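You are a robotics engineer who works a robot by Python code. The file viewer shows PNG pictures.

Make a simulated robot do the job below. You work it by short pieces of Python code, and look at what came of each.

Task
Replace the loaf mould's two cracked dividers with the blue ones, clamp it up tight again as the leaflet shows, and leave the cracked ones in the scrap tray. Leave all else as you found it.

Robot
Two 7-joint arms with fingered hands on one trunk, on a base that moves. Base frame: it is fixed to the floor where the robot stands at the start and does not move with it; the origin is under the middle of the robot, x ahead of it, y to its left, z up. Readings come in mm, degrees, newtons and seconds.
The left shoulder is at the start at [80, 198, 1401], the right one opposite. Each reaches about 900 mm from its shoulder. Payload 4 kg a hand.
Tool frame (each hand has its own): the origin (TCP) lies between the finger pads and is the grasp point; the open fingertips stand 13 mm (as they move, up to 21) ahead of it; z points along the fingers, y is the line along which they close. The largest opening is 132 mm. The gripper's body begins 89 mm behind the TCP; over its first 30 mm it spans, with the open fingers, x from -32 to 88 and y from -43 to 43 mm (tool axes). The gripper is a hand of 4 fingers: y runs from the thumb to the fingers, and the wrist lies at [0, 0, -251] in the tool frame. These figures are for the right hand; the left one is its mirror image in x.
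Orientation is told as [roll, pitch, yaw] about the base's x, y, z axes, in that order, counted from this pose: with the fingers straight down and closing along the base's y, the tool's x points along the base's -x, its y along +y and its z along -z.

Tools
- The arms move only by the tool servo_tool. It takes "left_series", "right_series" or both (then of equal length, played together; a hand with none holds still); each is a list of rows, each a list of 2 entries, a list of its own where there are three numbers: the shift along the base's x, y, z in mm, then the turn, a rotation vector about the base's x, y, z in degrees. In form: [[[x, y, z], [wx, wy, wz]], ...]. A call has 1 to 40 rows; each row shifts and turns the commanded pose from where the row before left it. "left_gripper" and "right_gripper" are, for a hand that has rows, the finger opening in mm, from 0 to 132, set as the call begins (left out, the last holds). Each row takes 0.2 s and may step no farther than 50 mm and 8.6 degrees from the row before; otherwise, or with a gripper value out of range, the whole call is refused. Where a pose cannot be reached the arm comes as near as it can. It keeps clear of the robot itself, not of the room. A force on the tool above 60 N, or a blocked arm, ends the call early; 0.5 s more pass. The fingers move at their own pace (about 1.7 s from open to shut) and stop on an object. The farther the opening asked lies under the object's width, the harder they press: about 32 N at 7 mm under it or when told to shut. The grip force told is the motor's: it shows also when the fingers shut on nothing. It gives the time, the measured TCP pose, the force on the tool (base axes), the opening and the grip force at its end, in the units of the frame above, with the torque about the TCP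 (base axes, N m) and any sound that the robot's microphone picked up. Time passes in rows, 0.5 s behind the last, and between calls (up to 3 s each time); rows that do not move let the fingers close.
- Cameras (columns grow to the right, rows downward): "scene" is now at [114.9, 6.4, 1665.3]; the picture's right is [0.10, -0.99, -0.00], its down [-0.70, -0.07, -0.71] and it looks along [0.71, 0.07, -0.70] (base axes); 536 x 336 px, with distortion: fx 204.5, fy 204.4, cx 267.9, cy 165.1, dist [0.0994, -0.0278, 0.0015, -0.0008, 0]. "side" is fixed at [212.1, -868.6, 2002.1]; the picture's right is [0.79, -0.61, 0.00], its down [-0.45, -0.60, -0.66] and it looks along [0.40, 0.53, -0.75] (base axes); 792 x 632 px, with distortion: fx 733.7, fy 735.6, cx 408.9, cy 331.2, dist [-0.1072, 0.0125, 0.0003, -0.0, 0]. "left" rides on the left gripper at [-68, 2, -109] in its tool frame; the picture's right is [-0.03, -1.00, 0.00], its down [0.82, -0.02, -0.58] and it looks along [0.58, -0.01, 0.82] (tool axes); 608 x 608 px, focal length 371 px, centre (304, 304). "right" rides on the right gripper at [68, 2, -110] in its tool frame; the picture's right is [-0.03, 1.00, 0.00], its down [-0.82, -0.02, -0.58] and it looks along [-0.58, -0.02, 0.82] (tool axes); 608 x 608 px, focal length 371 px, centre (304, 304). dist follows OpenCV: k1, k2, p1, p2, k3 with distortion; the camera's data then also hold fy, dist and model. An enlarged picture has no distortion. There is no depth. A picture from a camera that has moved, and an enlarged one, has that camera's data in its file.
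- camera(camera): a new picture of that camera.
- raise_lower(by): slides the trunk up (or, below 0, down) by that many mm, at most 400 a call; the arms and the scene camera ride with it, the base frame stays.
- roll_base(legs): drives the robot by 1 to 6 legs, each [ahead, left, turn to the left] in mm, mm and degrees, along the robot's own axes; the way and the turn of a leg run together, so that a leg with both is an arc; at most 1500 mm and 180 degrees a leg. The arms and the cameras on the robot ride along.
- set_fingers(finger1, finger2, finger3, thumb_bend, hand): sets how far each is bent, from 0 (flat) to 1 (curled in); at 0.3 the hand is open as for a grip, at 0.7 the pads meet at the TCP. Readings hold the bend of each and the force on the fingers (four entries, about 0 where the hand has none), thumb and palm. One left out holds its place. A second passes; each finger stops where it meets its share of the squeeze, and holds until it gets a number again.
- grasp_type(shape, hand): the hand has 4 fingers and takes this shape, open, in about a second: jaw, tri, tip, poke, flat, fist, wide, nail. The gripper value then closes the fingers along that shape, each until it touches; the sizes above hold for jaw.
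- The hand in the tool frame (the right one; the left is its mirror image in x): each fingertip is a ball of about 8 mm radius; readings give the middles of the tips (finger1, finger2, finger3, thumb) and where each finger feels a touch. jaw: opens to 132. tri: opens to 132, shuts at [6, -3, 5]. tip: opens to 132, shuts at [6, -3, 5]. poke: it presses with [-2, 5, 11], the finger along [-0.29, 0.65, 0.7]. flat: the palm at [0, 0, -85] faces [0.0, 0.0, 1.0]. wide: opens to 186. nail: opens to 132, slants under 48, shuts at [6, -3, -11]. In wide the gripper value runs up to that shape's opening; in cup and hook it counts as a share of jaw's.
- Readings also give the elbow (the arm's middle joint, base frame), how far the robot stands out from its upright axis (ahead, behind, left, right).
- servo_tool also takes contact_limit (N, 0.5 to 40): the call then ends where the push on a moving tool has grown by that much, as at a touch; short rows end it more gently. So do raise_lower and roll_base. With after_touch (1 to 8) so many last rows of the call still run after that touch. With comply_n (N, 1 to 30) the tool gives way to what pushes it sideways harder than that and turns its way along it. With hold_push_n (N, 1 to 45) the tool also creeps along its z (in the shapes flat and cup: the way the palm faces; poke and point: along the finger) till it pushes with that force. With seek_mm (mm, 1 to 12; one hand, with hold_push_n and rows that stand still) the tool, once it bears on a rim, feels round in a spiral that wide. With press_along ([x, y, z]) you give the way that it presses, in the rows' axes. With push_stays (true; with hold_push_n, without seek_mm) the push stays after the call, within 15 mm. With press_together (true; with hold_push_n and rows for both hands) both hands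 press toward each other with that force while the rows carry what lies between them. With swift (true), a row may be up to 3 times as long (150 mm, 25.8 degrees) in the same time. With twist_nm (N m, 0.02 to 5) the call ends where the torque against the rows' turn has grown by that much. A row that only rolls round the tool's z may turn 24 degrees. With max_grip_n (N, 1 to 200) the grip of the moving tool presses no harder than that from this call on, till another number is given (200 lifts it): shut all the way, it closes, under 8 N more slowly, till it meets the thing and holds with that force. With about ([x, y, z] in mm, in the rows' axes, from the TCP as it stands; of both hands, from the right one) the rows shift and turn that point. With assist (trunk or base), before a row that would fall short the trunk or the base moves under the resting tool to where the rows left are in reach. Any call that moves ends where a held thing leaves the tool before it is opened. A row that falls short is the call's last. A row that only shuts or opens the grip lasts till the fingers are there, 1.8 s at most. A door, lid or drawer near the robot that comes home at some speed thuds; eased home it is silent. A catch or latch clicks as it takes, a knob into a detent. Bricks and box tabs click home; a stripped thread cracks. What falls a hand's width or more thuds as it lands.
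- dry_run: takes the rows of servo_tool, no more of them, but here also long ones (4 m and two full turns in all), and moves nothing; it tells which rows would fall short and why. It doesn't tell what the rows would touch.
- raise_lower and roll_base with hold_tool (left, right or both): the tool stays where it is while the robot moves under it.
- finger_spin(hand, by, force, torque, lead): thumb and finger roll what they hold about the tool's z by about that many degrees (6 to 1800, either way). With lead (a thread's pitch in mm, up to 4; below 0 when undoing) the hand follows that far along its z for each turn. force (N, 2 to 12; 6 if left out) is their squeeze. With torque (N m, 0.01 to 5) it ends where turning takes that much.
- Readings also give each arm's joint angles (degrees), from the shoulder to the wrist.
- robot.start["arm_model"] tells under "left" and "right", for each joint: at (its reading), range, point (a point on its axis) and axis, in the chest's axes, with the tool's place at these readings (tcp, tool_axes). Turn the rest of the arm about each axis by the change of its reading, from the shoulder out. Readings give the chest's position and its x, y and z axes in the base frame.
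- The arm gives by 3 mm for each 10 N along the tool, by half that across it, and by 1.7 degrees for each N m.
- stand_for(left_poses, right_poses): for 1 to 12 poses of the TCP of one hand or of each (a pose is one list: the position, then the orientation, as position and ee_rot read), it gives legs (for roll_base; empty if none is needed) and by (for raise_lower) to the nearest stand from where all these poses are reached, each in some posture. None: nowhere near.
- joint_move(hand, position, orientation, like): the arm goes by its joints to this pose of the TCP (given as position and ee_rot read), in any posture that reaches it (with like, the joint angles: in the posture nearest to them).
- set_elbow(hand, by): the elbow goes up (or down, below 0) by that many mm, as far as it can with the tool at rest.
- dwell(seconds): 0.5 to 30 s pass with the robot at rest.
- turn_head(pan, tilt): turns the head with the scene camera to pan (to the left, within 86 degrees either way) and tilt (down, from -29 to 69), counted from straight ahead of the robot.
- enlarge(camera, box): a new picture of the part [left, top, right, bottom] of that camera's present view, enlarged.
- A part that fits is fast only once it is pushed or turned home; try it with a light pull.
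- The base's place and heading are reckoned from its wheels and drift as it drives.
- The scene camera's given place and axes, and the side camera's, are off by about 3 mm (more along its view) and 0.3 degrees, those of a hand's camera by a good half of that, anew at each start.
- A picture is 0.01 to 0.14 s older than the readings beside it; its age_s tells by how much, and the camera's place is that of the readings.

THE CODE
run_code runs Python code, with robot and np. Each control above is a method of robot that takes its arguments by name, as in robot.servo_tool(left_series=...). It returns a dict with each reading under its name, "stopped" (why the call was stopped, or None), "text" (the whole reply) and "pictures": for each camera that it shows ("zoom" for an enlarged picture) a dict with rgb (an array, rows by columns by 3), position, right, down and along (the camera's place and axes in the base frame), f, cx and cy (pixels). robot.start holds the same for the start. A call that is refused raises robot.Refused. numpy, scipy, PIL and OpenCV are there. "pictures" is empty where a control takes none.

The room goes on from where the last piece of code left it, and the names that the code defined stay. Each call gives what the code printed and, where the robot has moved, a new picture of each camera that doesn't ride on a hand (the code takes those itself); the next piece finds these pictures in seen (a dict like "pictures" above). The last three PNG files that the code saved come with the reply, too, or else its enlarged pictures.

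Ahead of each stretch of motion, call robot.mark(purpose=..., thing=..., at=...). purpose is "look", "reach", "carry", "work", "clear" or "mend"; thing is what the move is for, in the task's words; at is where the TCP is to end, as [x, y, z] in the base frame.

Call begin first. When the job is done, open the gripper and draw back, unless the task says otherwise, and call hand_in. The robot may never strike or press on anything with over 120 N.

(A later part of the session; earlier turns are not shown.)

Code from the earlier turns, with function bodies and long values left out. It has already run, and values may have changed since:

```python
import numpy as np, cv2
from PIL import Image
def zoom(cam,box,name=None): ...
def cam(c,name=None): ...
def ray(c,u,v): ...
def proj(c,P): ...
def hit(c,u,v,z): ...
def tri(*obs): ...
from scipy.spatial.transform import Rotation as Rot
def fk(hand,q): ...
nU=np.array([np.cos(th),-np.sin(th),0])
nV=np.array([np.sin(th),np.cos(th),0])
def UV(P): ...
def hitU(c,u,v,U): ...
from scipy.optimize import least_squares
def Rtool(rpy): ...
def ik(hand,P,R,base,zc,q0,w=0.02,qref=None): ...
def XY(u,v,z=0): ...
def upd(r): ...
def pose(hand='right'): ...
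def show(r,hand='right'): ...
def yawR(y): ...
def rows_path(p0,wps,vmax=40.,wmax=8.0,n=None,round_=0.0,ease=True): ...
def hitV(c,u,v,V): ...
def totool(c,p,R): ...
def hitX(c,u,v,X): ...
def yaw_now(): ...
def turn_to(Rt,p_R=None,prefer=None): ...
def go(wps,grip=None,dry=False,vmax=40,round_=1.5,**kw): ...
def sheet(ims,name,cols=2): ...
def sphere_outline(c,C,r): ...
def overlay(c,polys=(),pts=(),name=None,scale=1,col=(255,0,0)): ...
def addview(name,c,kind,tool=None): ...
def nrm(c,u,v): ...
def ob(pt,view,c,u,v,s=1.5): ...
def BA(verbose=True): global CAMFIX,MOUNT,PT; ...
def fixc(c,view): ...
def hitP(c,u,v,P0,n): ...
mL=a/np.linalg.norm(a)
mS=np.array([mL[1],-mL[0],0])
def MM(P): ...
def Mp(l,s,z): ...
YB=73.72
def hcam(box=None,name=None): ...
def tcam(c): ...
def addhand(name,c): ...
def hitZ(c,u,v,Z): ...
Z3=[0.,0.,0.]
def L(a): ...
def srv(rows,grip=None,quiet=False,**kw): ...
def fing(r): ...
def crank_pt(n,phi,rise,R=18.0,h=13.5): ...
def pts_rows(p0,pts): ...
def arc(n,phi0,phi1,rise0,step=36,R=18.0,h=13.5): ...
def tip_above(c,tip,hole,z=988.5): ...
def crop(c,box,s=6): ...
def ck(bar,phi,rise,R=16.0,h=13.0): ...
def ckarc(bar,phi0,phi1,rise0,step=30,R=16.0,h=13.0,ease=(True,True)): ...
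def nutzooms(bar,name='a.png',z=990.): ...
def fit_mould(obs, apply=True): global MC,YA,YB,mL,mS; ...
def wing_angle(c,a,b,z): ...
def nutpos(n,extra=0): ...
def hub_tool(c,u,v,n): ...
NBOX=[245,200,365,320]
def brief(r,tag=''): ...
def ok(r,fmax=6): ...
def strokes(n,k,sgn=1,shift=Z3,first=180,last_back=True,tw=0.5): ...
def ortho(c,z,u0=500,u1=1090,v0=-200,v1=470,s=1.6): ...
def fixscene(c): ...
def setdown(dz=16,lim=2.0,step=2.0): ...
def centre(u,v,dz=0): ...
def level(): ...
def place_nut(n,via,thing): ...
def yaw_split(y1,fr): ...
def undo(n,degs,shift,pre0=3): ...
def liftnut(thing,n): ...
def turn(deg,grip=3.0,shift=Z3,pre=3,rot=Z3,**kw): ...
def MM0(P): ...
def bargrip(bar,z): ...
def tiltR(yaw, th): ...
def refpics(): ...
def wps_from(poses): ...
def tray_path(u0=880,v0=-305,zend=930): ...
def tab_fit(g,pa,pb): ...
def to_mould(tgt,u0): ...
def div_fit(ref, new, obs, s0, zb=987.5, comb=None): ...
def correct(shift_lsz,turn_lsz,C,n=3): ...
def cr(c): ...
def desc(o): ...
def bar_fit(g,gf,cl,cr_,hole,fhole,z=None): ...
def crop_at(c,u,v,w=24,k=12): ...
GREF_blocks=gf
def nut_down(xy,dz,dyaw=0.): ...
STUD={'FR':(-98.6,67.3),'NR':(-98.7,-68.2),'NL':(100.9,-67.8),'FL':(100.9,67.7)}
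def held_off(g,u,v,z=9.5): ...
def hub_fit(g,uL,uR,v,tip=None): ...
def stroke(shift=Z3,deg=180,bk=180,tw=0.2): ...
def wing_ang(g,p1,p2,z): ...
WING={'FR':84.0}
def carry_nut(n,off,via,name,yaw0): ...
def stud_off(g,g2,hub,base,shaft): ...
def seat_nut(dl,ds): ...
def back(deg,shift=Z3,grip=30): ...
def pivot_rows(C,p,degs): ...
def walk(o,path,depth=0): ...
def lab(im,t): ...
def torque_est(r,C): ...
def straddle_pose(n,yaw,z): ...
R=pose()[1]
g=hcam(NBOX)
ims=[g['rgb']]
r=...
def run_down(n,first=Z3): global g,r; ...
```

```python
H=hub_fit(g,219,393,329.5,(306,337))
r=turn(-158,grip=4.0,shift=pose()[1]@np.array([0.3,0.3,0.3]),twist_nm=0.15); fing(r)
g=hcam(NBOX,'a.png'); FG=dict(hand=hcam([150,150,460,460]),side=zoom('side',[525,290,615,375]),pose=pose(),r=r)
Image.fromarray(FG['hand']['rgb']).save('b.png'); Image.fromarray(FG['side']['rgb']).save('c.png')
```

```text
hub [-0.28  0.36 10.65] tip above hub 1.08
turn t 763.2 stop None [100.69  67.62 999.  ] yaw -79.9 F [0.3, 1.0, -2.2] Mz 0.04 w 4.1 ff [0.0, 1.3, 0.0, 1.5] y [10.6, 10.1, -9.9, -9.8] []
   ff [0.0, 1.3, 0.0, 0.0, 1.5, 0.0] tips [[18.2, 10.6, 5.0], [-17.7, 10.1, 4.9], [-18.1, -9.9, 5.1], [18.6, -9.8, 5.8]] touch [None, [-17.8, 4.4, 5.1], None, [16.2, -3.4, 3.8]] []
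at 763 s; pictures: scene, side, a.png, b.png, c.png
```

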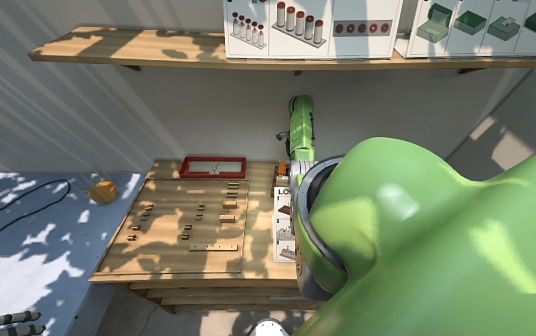

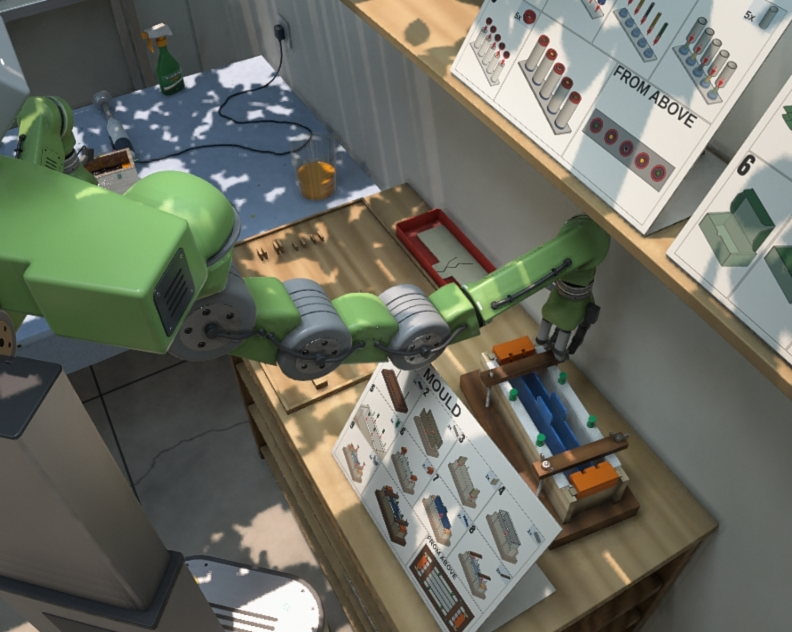

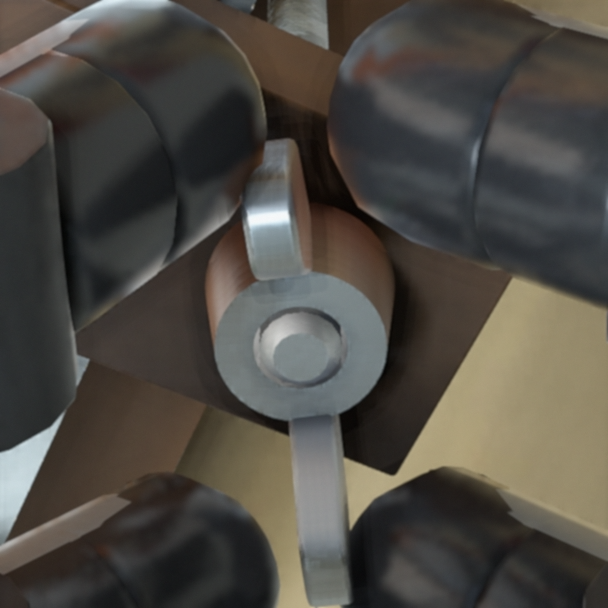

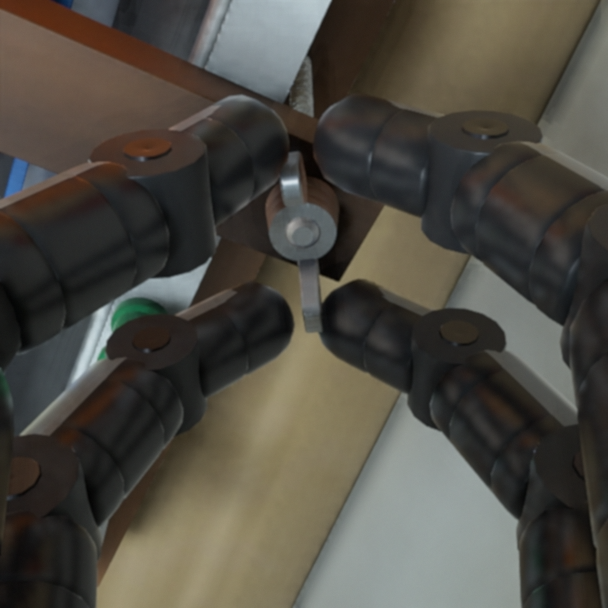

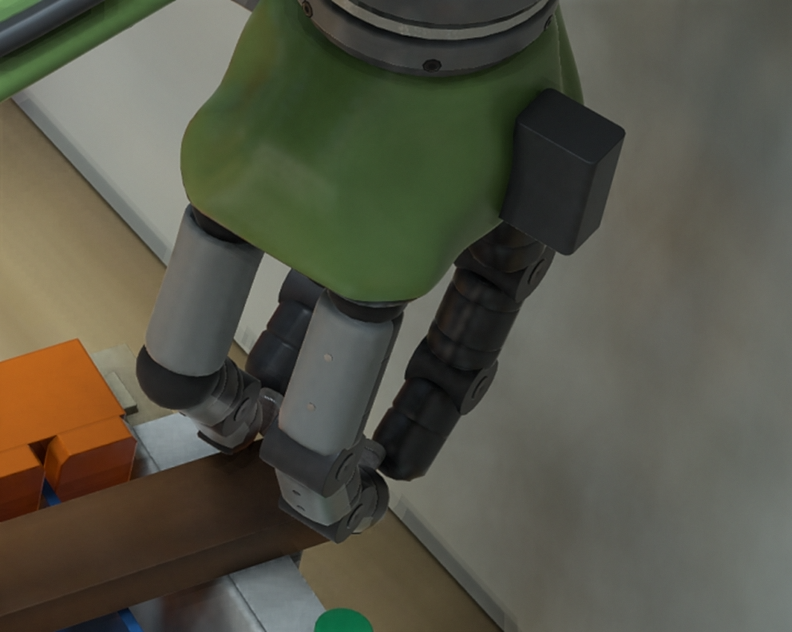

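```python
WING['FL']=-74.0
T=tcam(FG['hand'])
def joint(pa,pb):
    f=lambda x: np.r_[proj(T,np.array([18+x[2],x[0],x[1]]))-pa,proj(T,np.array([-18+x[2],x[0],x[1]]))-pb]
    s_=least_squares(f,[25*np.sign(pa[0]-300),-10,10]); print('y,z,halfwidth',s_.x,'res',s_.fun); return s_.x
J=joint(np.array((484,127.)),np.array((458,332.))); J2=joint(np.array((147,148.)),np.array((151,341.)))
print('disc radius',np.linalg.norm(hitX(T,540,127,18+J[2]-1)-hitX(T,428,131,18+J[2]-1))/2)
print('mid joint f3',hitX(T,15,475,-18+J[2]+1))
gf=hcam(None,'a.png'); Tf=tcam(gf)
B_=GREF_blocks; im=np.array(Image.fromarray(B_['rgb']).crop((80,0,460,190)).resize((1520,760),Image.BICUBIC)); Image.fromarray(im).save('b.png')
```

```text
y,z,halfwidth [ 25.88 -10.88   8.86] res [-0.2  -0.03  0.24  0.03]
y,z,halfwidth [-24.77  -5.1    4.13] res [-12.76   2.17  15.19  -2.58]
disc radius 7.957965688935971
mid joint f3 [ -8.14 -38.66 -41.51]
at 763 s; pictures: a.png, b.png
```

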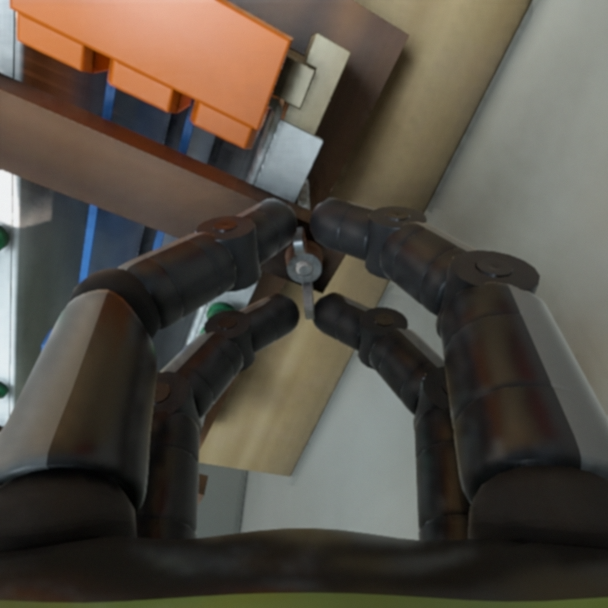

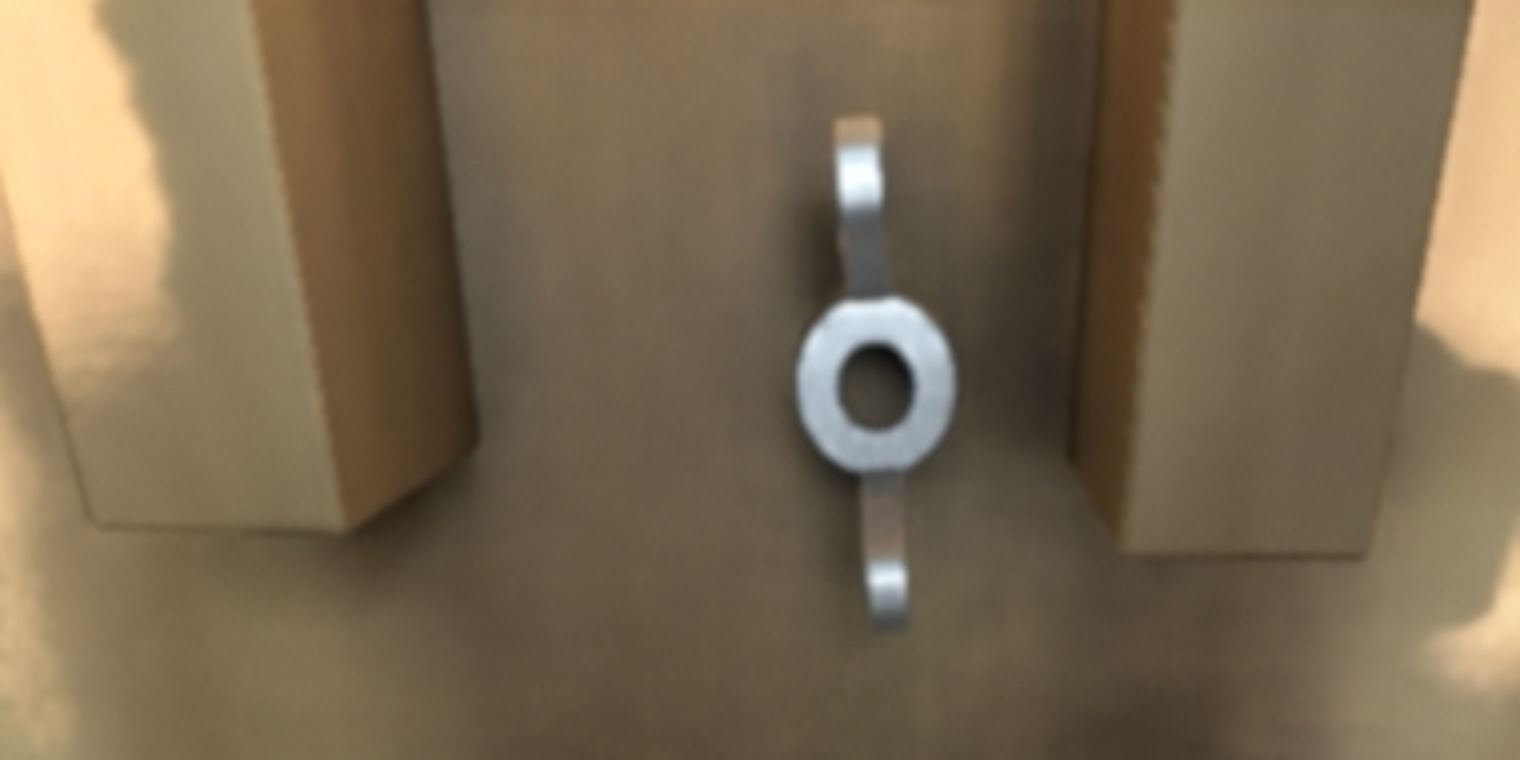

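```python
B_=GREF_blocks
im=np.array(Image.fromarray(B_['rgb']).crop((190,280,450,430)).resize((1560,900),Image.BICUBIC)); Image.fromarray(im).save('a.png')
c=zoom('scene',[190,185,250,240]); Cs=fixscene(c); Image.fromarray(c['rgb']).resize((1072,664),Image.BICUBIC).save('b.png')
for nm,(u,v) in dict(p1L=(285,308),p1R=(298,308),p2L=(326,308),p2R=(340,308),p3L=(380,358),p3R=(392,358)).items(): print(nm,UV(hit(B_,u,v,856.5)))
for z in (868,871,874): print(z,[UV(hit(B_,u,v,z)) for u,v in [(286,323),(299,323),(286,360),(327,323),(341,323),(327,360)]])
```

```text
p1L [749.62 168.45 856.5 ]
p1R [743.34 168.31 856.5 ]
p2L [729.83 167.99 856.5 ]
p2R [723.08 167.83 856.5 ]
p3L [699.45 200.05 856.5 ]
p3R [693.09 199.88 856.5 ]
868 [array([748.57, 168.63, 868.  ]), array([742.61, 168.49, 868.  ]), array([748.83, 191.81, 868.  ]), array([729.8 , 168.18, 868.  ]), array([723.41, 168.02, 868.  ]), array([728.6 , 191.29, 868.  ])]
871 [array([748.39, 166.29, 871.  ]), array([742.57, 166.15, 871.  ]), array([748.65, 188.94, 871.  ]), array([730.05, 165.84, 871.  ]), array([723.79, 165.69, 871.  ]), array([728.87, 188.43, 871.  ])]
874 [array([748.22, 163.94, 874.  ]), array([742.53, 163.8 , 874.  ]), array([748.47, 186.08, 874.  ]), array([730.29, 163.5 , 874.  ]), array([724.18, 163.36, 874.  ]), array([729.14, 185.58, 874.  ])]
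at 763 s; pictures: a.png, b.png
```

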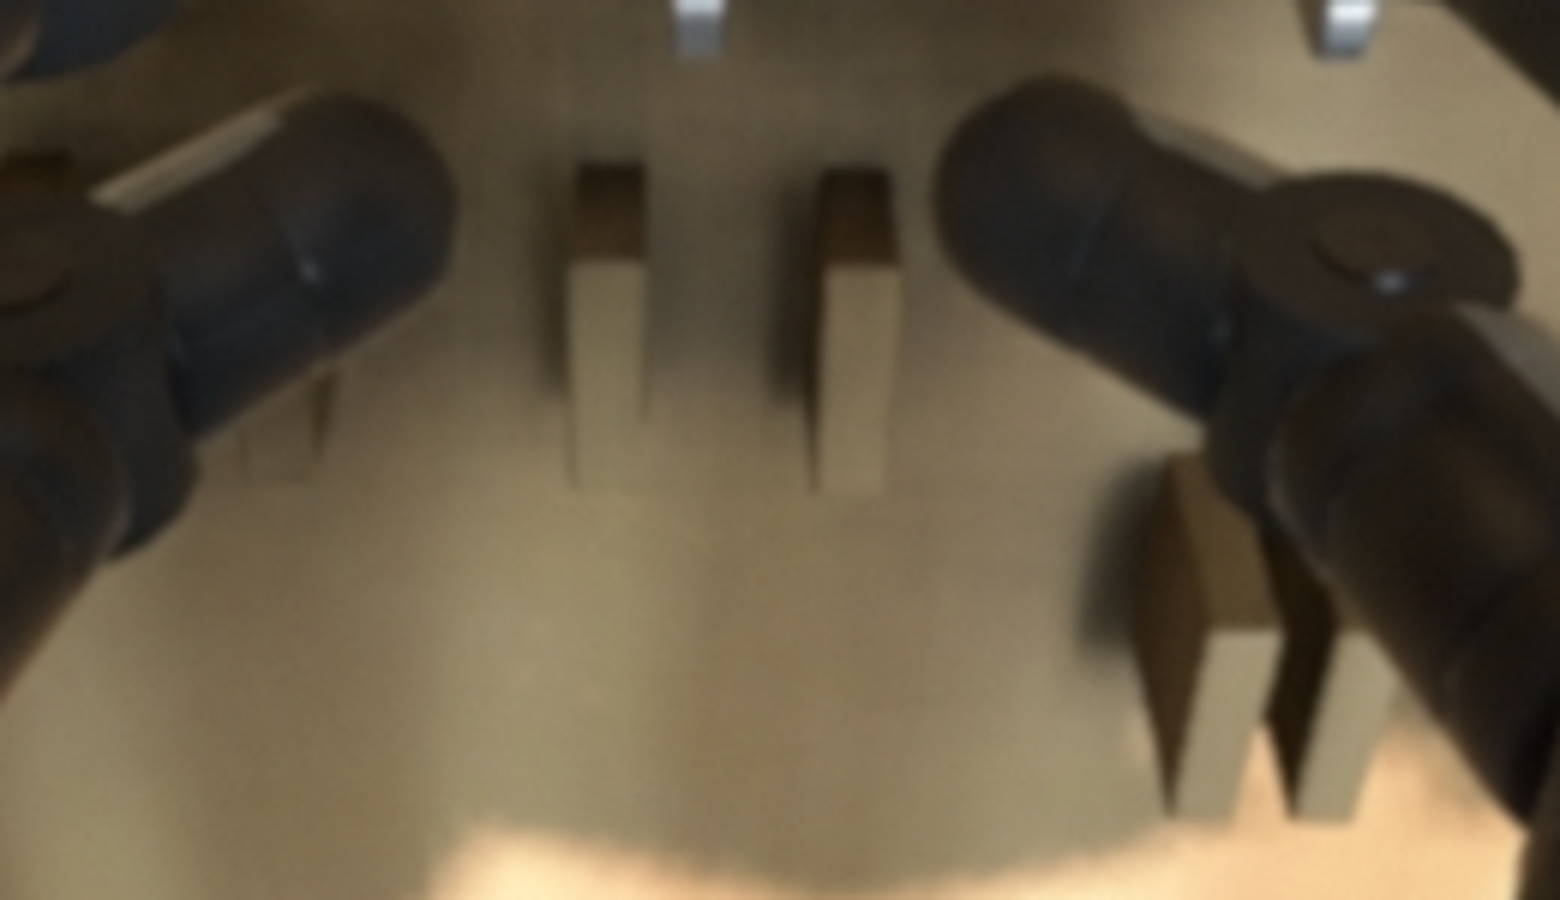

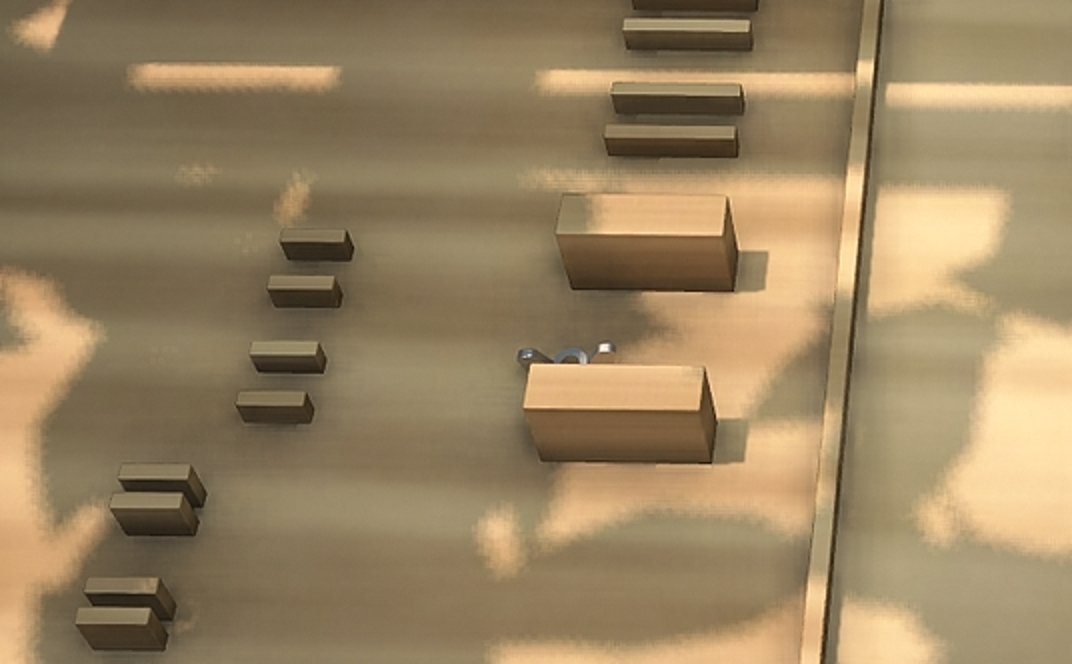

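```python
p=pose()[0]; robot.mark(purpose='clear',thing='wing nut (far left)',at=L(p+[0,0,22]))
r=srv([(Z3,Z3),((0,0,3),Z3),((0,0,8),Z3),((0,0,12),Z3)],grip=26,quiet=True); brief(r)
RP=Rot.from_rotvec(np.radians(-6)*nU).as_matrix()@yawR(84.5); print(RP[:,2]@nV,RP[2,0])
def pinch_tcp(u,v,z,R=RP): return XY(u,v,z)-R@np.array([18,0,5.])
p=pose()[0]; y0=yaw_now()
wp=wps_from([(p+[0,0,8]+20*mL-14*mS,yawR(y0+12)),(XY(900,-90,1028),yawR(-25)),(XY(790,80,985),yawR(50)),(pinch_tcp(742.8,101,925),RP),(pinch_tcp(742.8,100,893),RP)])
if ok(r) and go(wp,dry=True,vmax=36,round_=.8):
    robot.mark(purpose='reach',thing='wing nut (near left)',at=L(pinch_tcp(742.8,93.1,870.5)))
    r=go(wp,grip=13,vmax=36,round_=.8); print(UV(pose()[0]+pose()[1]@[18,0,5]))
    g=hcam([205,50,405,250],'a.png'); gf=hcam(None,'b.png'); s=zoom('side',[330,290,400,360],'c.png')
```

```text
t 765.1 stop None [ 100.35   66.79 1020.8 ] yaw -79.9 F [0.0, 0.4, -0.3] Mz 0.01 w 26.3 ff [0.0, 0.0, 0.1, 0.0] y [21.0, 21.2, -21.4, -20.9] []
-0.10452846326765348 0.10445826130141543
every row is in reach
t 770.9 stop: None | p [753.9, 19.2, 897.0] rot [0.2, 6.2, 84.5] F [-0.1, -0.2, -0.5] M [0.01, 0.03, 0.0] w 12.8 g 0.1
   q [2.3, 13.9, 30.3, 52.6, 131.1, 126.0, -1.5] elbow [511.4, -146.8, 1148.5] chest [181.3, -158.2, 1406.6]
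[745.4  100.32 893.97]
at 771 s; pictures: scene, side, a.png, b.png, c.png
```

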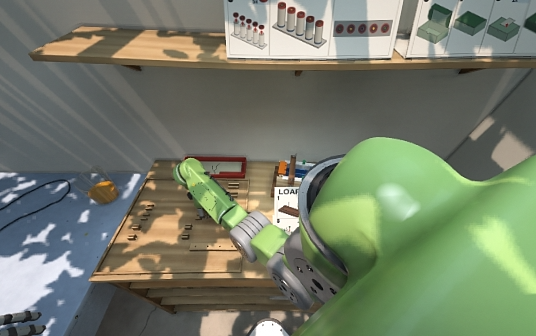

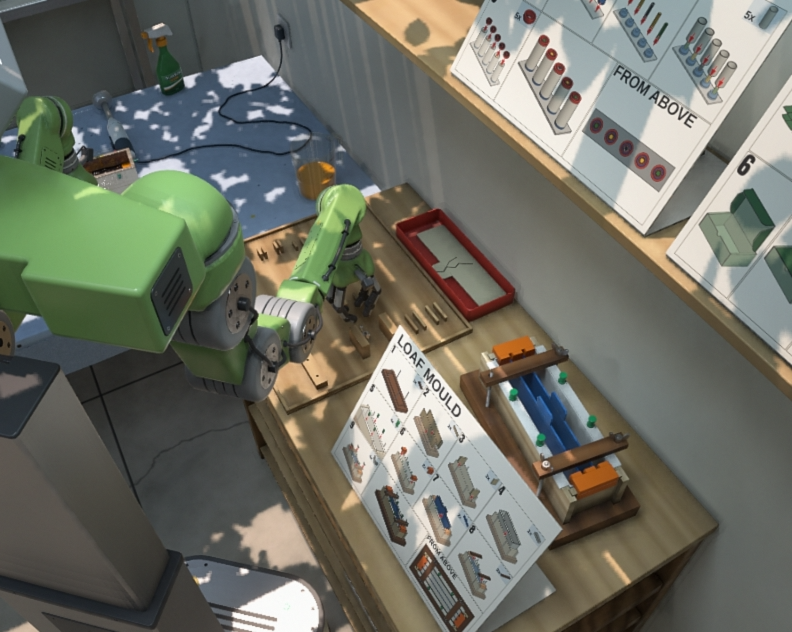

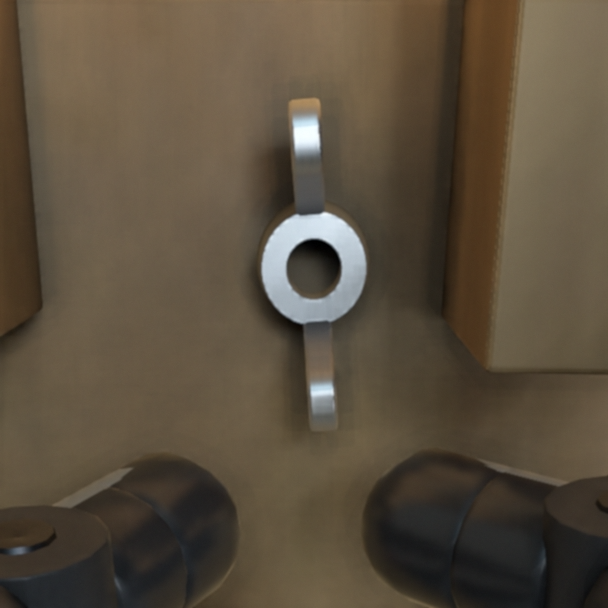

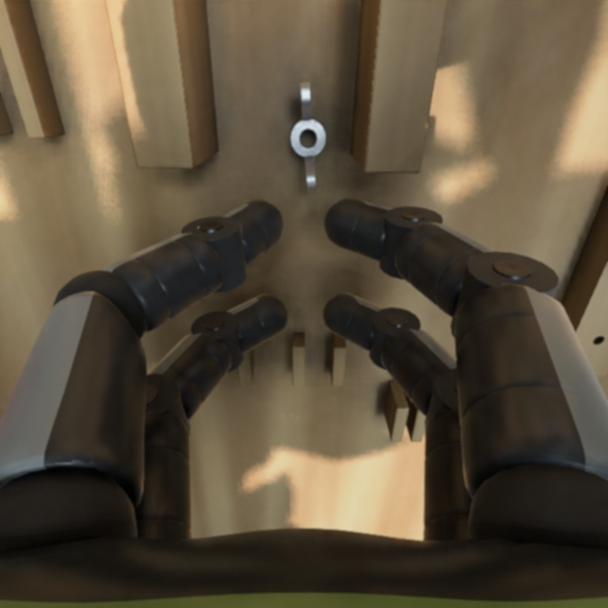

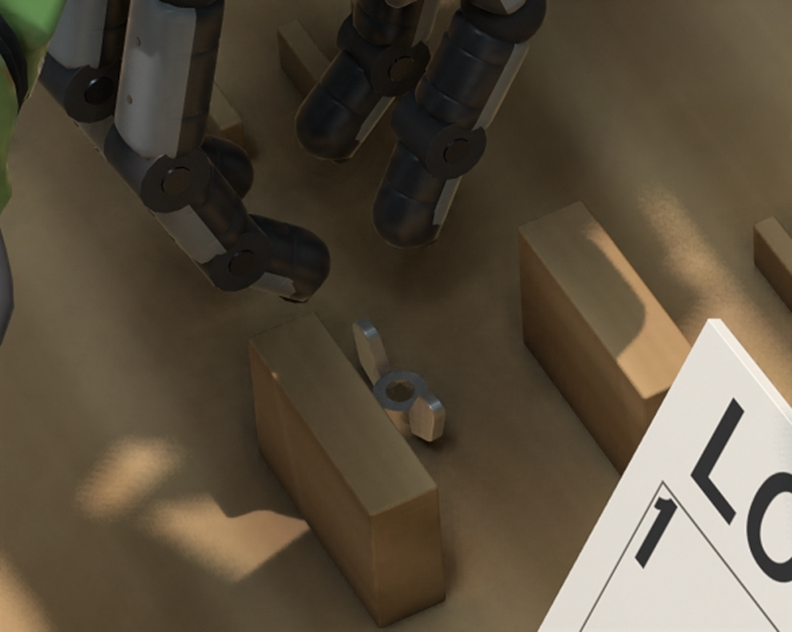

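```python
Hn=hit(g,314,268,865.5); print('hub',UV(Hn),'dia',np.linalg.norm(hit(g,261,268,865.5)-hit(g,367,268,865.5)))
print('wing out',UV(hit(g,323,430,874)),UV(hit(g,322,400,874)),'wing in',UV(hit(g,305,100,870)))
print('block top corner',UV(hit(g,487,371,896)),'base',UV(hit(g,444,316,856.5)),'far base',UV(hit(g,42,308,856.5)),'far top',UV(hit(gf,192,168,896)))
p,R=pose(); print('pinch',UV(p+R@[18,0,5]))
```

```text
hub [743.84  77.43 865.5 ] dia 12.534854360573327
wing out [742.55  94.32 874.  ] [742.74  90.88 874.  ] wing in [745.12  60.5  870.  ]
block top corner [727.12  83.73 896.  ] base [727.02  83.66 856.5 ] far base [778.39  83.29 856.5 ] far top [778.28  83.19 896.  ]
pinch [745.4  100.32 893.97]
at 771 s; pictures: none, as the robot has not moved
```

```python
p,R=pose(); P0=p+R@[18,0,5]; Pm=XY(743.3,97.5,876); P1=XY(743.2,94.0,870.8)
rows=[((Pm-P0)/4,Z3)]*4+[((P1-Pm)/3,Z3)]*3
r=srv(rows,contact_limit=2,quiet=True); brief(r); p,R=pose(); print(UV(p+R@[18,0,5]))
g=hcam([225,100,385,260],'a.png'); s=zoom('side',[335,300,385,350],'c.png')
```

```text
t 772.7 stop None [ 408.69 -219.88  873.7 ] yaw 84.5 F [-0.5, -0.1, 0.1] Mz -0.01 w 12.8 ff [0.0, 0.0, 0.0, 0.0] y [15.4, 13.7, -14.2, -14.0] []
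[741.72  93.07 870.67]
at 773 s; pictures: scene, side, a.png, c.png
```

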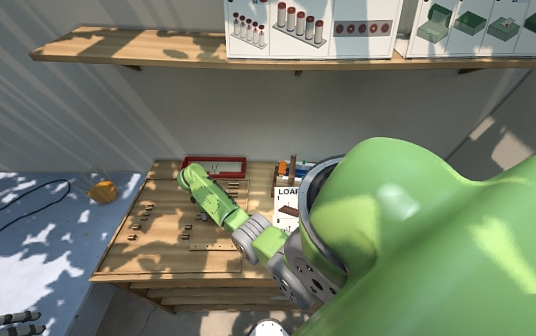

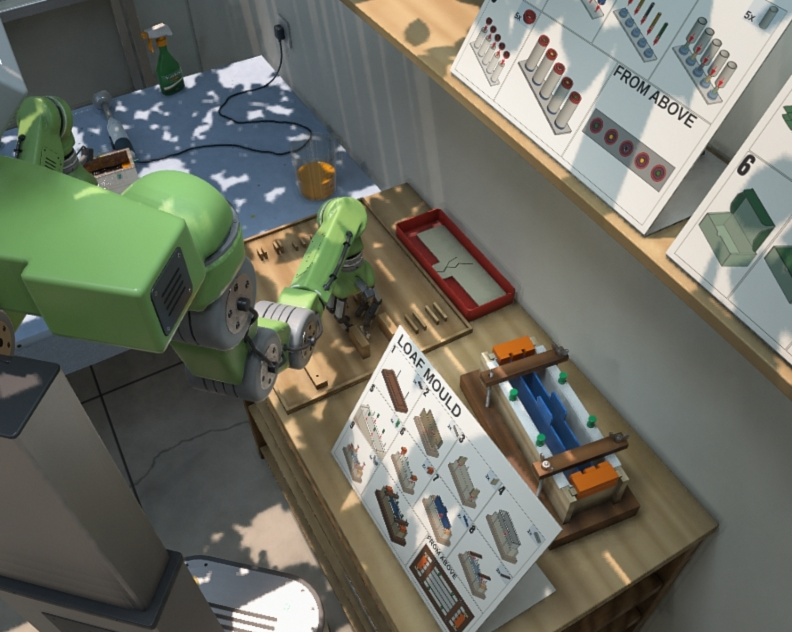

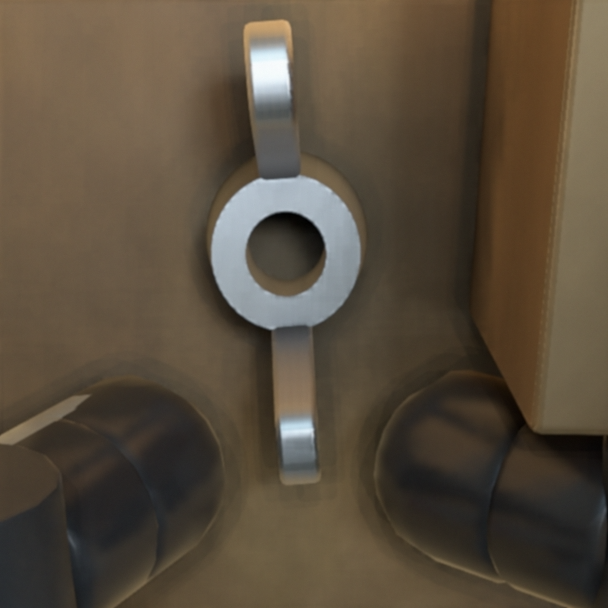

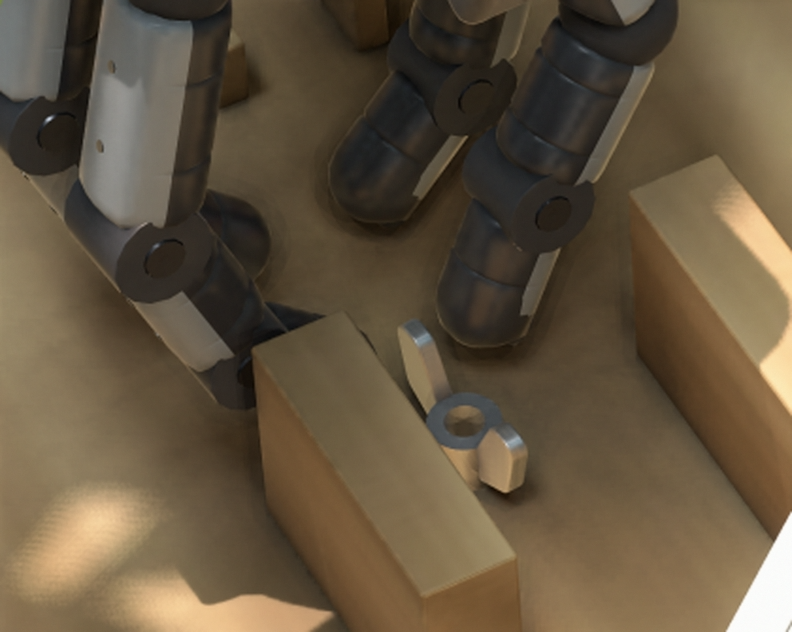

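```python
for z in (864.5,865.5,866.5):
    Hn=hit(g,286.5,253,z); print(z,'hub',UV(Hn),'dia',np.linalg.norm(hit(g,211,253,z)-hit(g,362,253,z)).round(2))
print('block top corner',UV(hit(g,534,434,896)),'base',UV(hit(g,472,316,856.5)),'wing',UV(hit(g,300,470,874)))
p,R=pose(); print('pinch',UV(p+R@[18,0,5]))
```

```text
864.5 hub [742.72  76.45 864.5 ] dia 12.53
865.5 hub [742.71  76.29 865.5 ] dia 12.42
866.5 hub [742.7   76.14 866.5 ] dia 12.32
block top corner [726.1   82.64 896.  ] base [726.04  82.89 856.5 ] wing [741.41  91.93 874.  ]
pinch [741.72  93.07 870.67]
at 773 s; pictures: none, as the robot has not moved
```

```python
r=srv([(-1.2*nV+0.2*nU+[0,0,-0.5],Z3),(Z3,Z3),(Z3,Z3),(Z3,Z3)],grip=0,max_grip_n=5,quiet=True); brief(r); fing(r)
g=hcam([225,100,385,260],'a.png')
```

```text
t 773.9 stop None [ 407.6  -219.68  873.  ] yaw 84.5 F [0.4, -0.7, 0.6] Mz 0.04 w 0.0 ff [4.6, 0.0, 0.0, 4.6] y [8.6, 6.2, -6.3, -7.1] []
   ff [4.6, 0.0, 0.0, 0.0, 4.6, 0.1] tips [[17.8, 8.6, 5.1], [-17.4, 6.2, 4.3], [-17.7, -6.3, 5.4], [19.2, -7.1, 4.8]] touch [[19.0, 2.3, 5.4], None, None, [18.7, -1.4, 4.9]] []
at 774 s; pictures: scene, side, a.png
```

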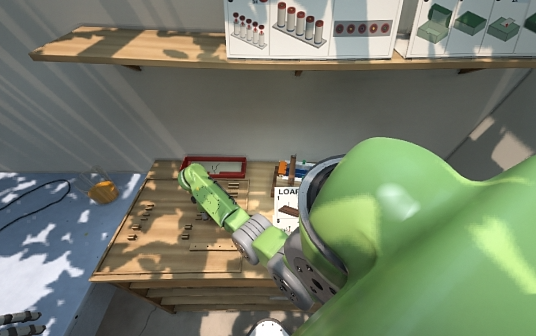

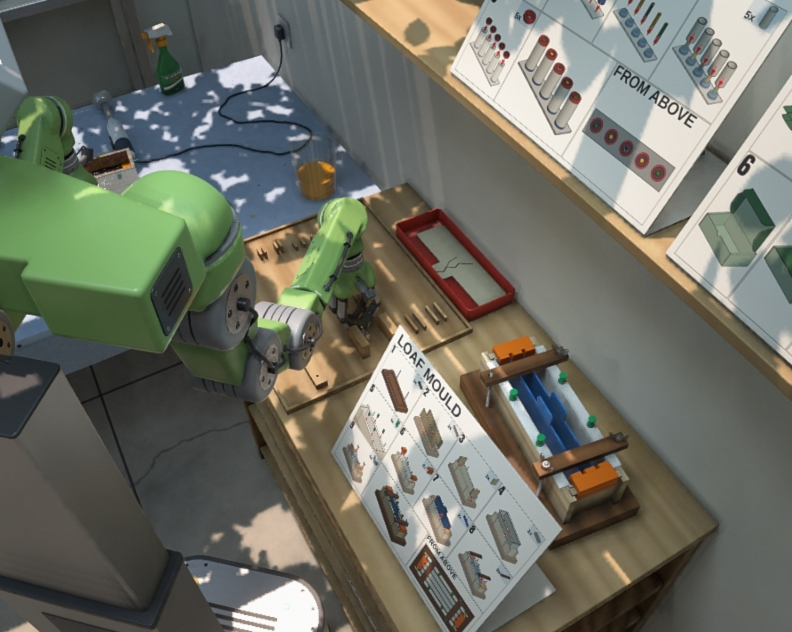

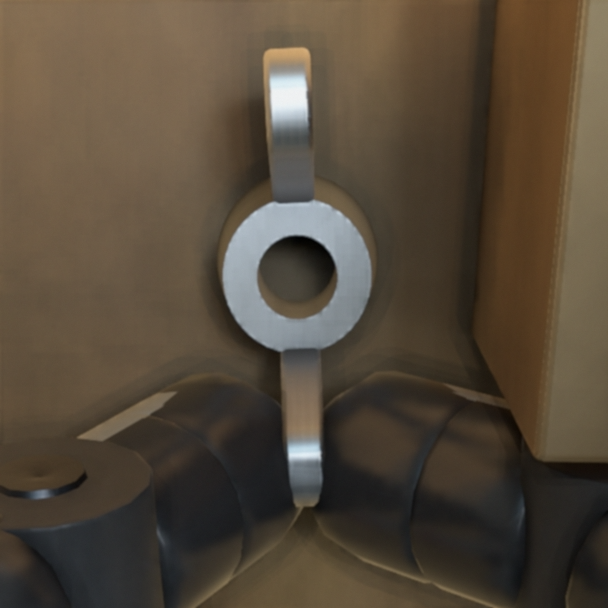

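```python
p,R=pose()
pts=[p+0.2*nU+10*nV+[0,0,0.5],p-1*nU+27*nV+[0,0,0.5],p-34*nU+29.5*nV+[0,0,0.5],p-42*nU+38*nV+[0,0,0.2]]
robot.mark(purpose='carry',thing='wing nut (near left)',at=L(pts[-1]))
r=go([(q,np.zeros(3)) for q in pts],vmax=9,round_=.7); brief(r); fing(r)
g=hcam([225,100,385,260],'a.png'); gf=hcam(None,'b.png')
```

```text
t 776.4 stop: None | p [713.9, 53.3, 873.7] rot [0.2, 6.2, 84.5] F [-0.8, -0.2, 0.4] M [0.01, 0.02, 0.01] w 0.0 g 4.7
   q [-4.0, 14.0, 26.6, 53.4, 133.8, 122.3, 7.3] elbow [492.6, -134.6, 1138.5] chest [181.1, -157.9, 1406.6]
 t 776.4 stop None [ 438.13 -265.17  873.7 ] yaw 84.5 F [-0.8, -0.2, 0.4] Mz 0.01 w 0.0 ff [4.5, 0.1, 0.0, 4.5] y [8.6, 6.2, -6.3, -7.1] []
   ff [4.5, 0.1, 0.0, 0.0, 4.5, 0.0] tips [[17.8, 8.6, 5.1], [-17.4, 6.2, 4.3], [-17.7, -6.3, 5.4], [19.2, -7.1, 4.8]] touch [[17.4, 1.7, 5.1], None, None, [19.0, -0.5, 4.9]] []
at 776 s; pictures: scene, side, a.png, b.png
```

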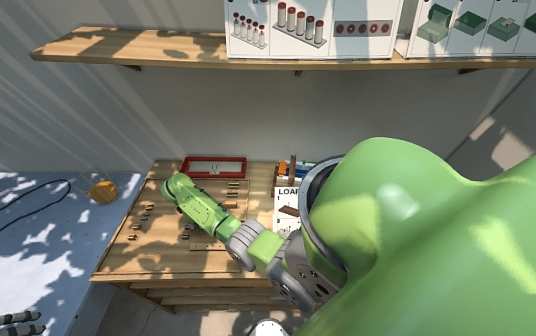

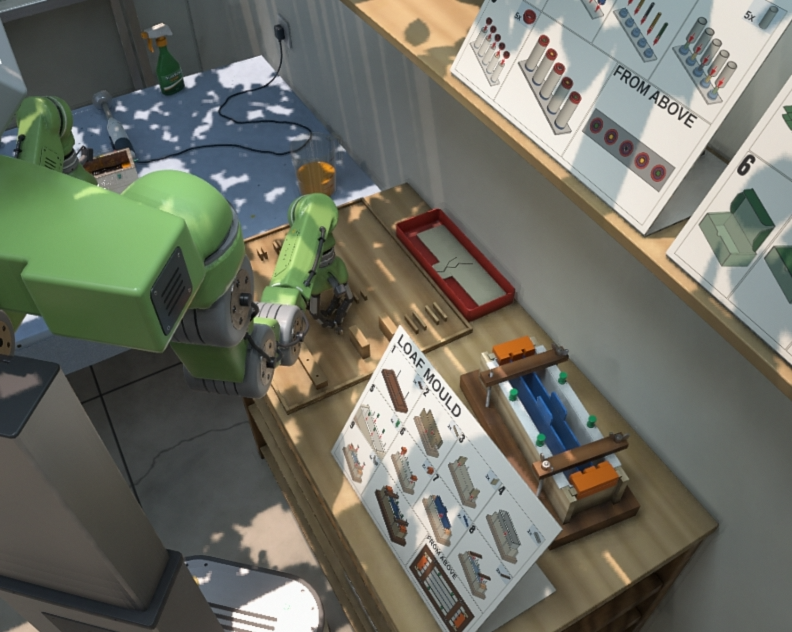

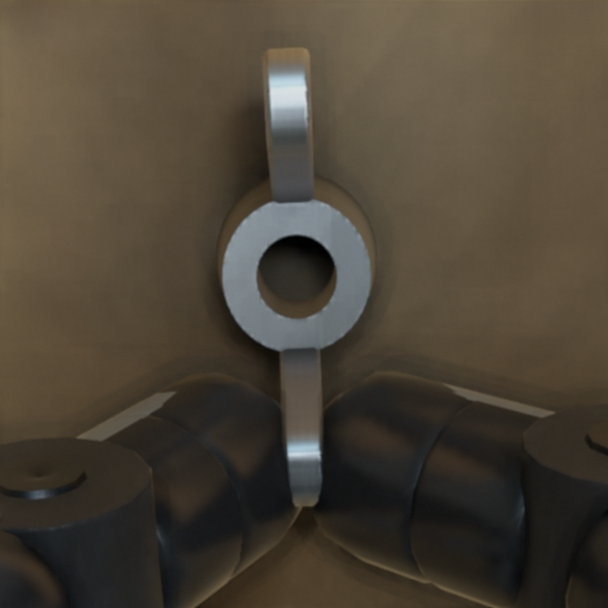

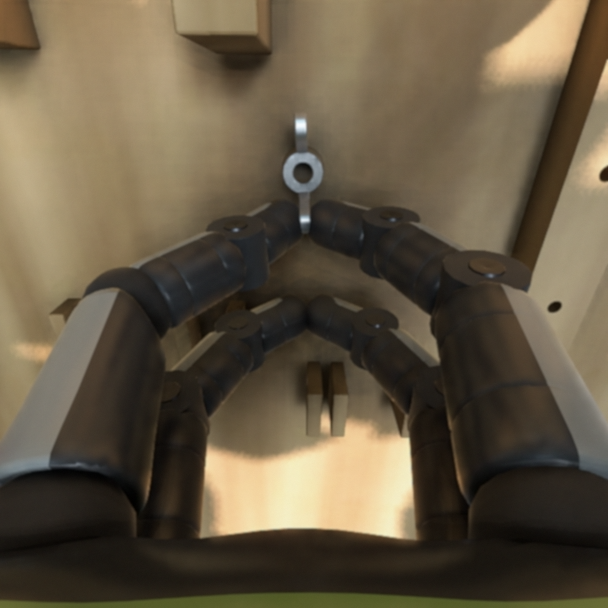

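```python
Hn=hit(g,297,276.5,866.0); print(UV(Hn),np.linalg.norm(hit(g,222,276.5,866)-hit(g,372,276.5,866)))
dd=hit(g,289,100,875)-hit(g,304,460,875); yw=np.degrees(np.arctan2(-dd[1],-dd[0])); print(yw)
p,R=pose(); T_=np.r_[Hn[:2],p[2]+1.5]
robot.mark(purpose='reach',thing='wing nut (near left)',at=L(T_))
w=np.degrees(Rot.from_matrix(yawR(yw)@R.T).as_rotvec()); d=T_-p
rows=[((0,0,-0.2),Z3),((0,0,3.2),Z3),(d*.2+[0,0,2],w*.25),(d*.3,w*.3),(d*.3+[0,0,-1],w*.3),(d*.2+[0,0,-2],w*.15),((0,0,-2),Z3)]
r=srv(rows,grip=11,quiet=True); brief(r); print(UV(pose()[0]))
g=hcam(NBOX,'a.png')
```

```text
[701.34 113.81 866.  ] 12.38589568884548
85.45955758289796
 t 778.9 stop None [ 405.51 -260.28  874.3 ] yaw 85.4 F [-0.3, 0.2, 0.0] Mz 0.0 w 10.7 ff [0.0, 0.1, 0.0, 0.0] y [13.6, 13.8, -14.2, -13.9] []
[700.64 114.27 874.3 ]
at 779 s; pictures: scene, side, a.png
```

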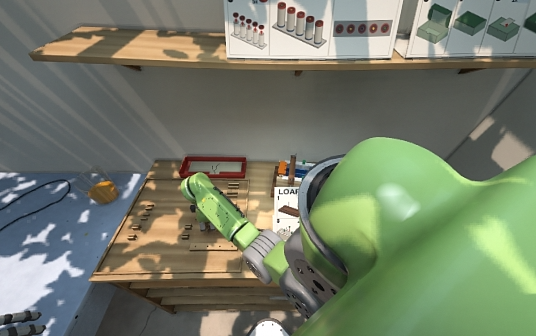

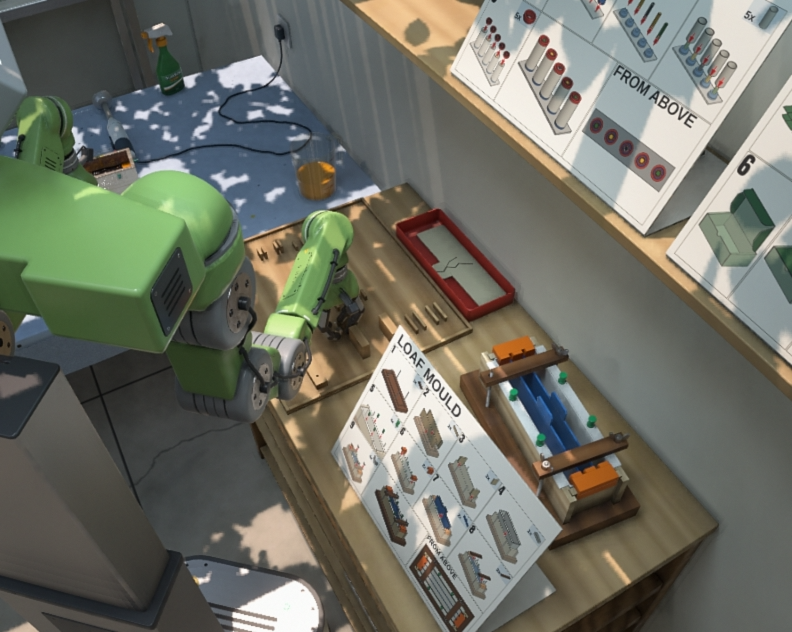

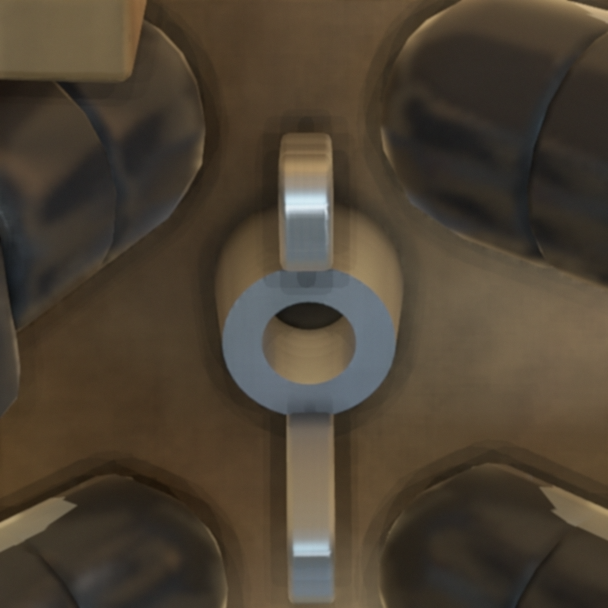

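```python
r=srv([(pose()[1]@np.array([-0.2,0,0.3]),Z3),(Z3,Z3),(Z3,Z3)],grip=0,max_grip_n=5,quiet=True); brief(r)
g=hcam(NBOX,'a.png')
```

```text
t 780.2 stop None [ 405.63 -260.21  874.4 ] yaw 85.4 F [0.9, -0.2, -0.1] Mz 0.02 w 0.1 ff [4.6, 4.6, 4.7, 4.5] y [8.7, 5.6, -8.2, -7.2] []
at 780 s; pictures: scene, side, a.png
```

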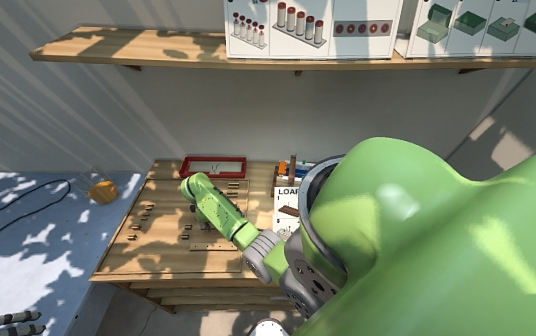

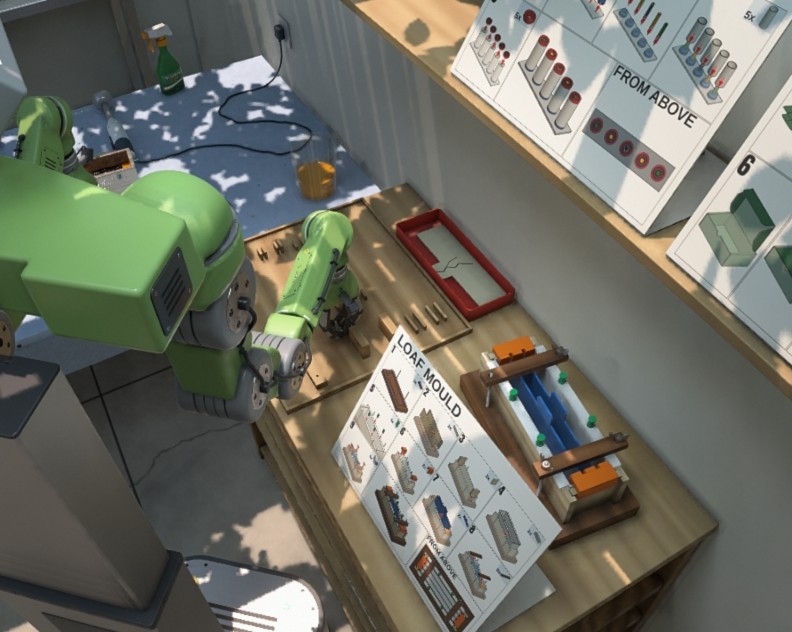

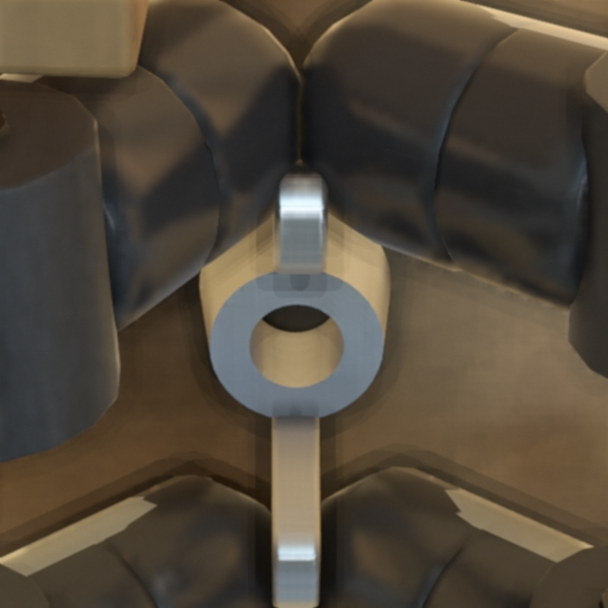

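```python
off=held_off(g,296.5,345); print(off)
STUD['NL']=(101.1,-67.9); Rt=yawR(YB); tgt=Mp(*STUD['NL'],1015)-Rt@np.array([off[0],off[1],0])
robot.mark(purpose='carry',thing='wing nut (near left)',at=L(tgt-[0,0,12]))
p=pose()[0]
wp=wps_from([(p+[0,0,48]+4*nV,yawR(85.4)),(XY(750,85,982),yawR(83)),(XY(842,-90,1030),yawR(77)),(tgt+[0,0,13]+6*mL,yawR(YB)),(tgt,yawR(YB))])
if go(wp,dry=True,vmax=34,round_=.7):
    r=go(wp,vmax=34,round_=.7); brief(r)
    g=hcam(NBOX); g2=hcam([245,140,365,260]); sheet([g['rgb'],g2['rgb']],'a.png',2)
```

```text
[-0.87 -0.33  9.5 ]
every row is in reach
t 784.2 stop: None | p [810.4, -325.5, 1015.2] rot [0.2, -0.4, 74.3] F [-0.2, 0.4, -0.5] M [0.02, -0.04, -0.06] w 0.1 g 4.7
   q [49.5, -4.7, 63.5, 53.8, 120.5, 147.8, -53.1] elbow [513.9, -283.6, 1183.0] chest [181.6, -160.7, 1406.1]
 t 784.2 stop None [ 100.69  -67.84 1015.2 ] yaw 74.3 F [-0.2, 0.4, -0.5] Mz -0.06 w 0.1 ff [4.3, 4.5, 4.7, 4.1] y [6.7, 5.6, -8.2, -7.2] []
at 784 s; pictures: scene, side, a.png
```

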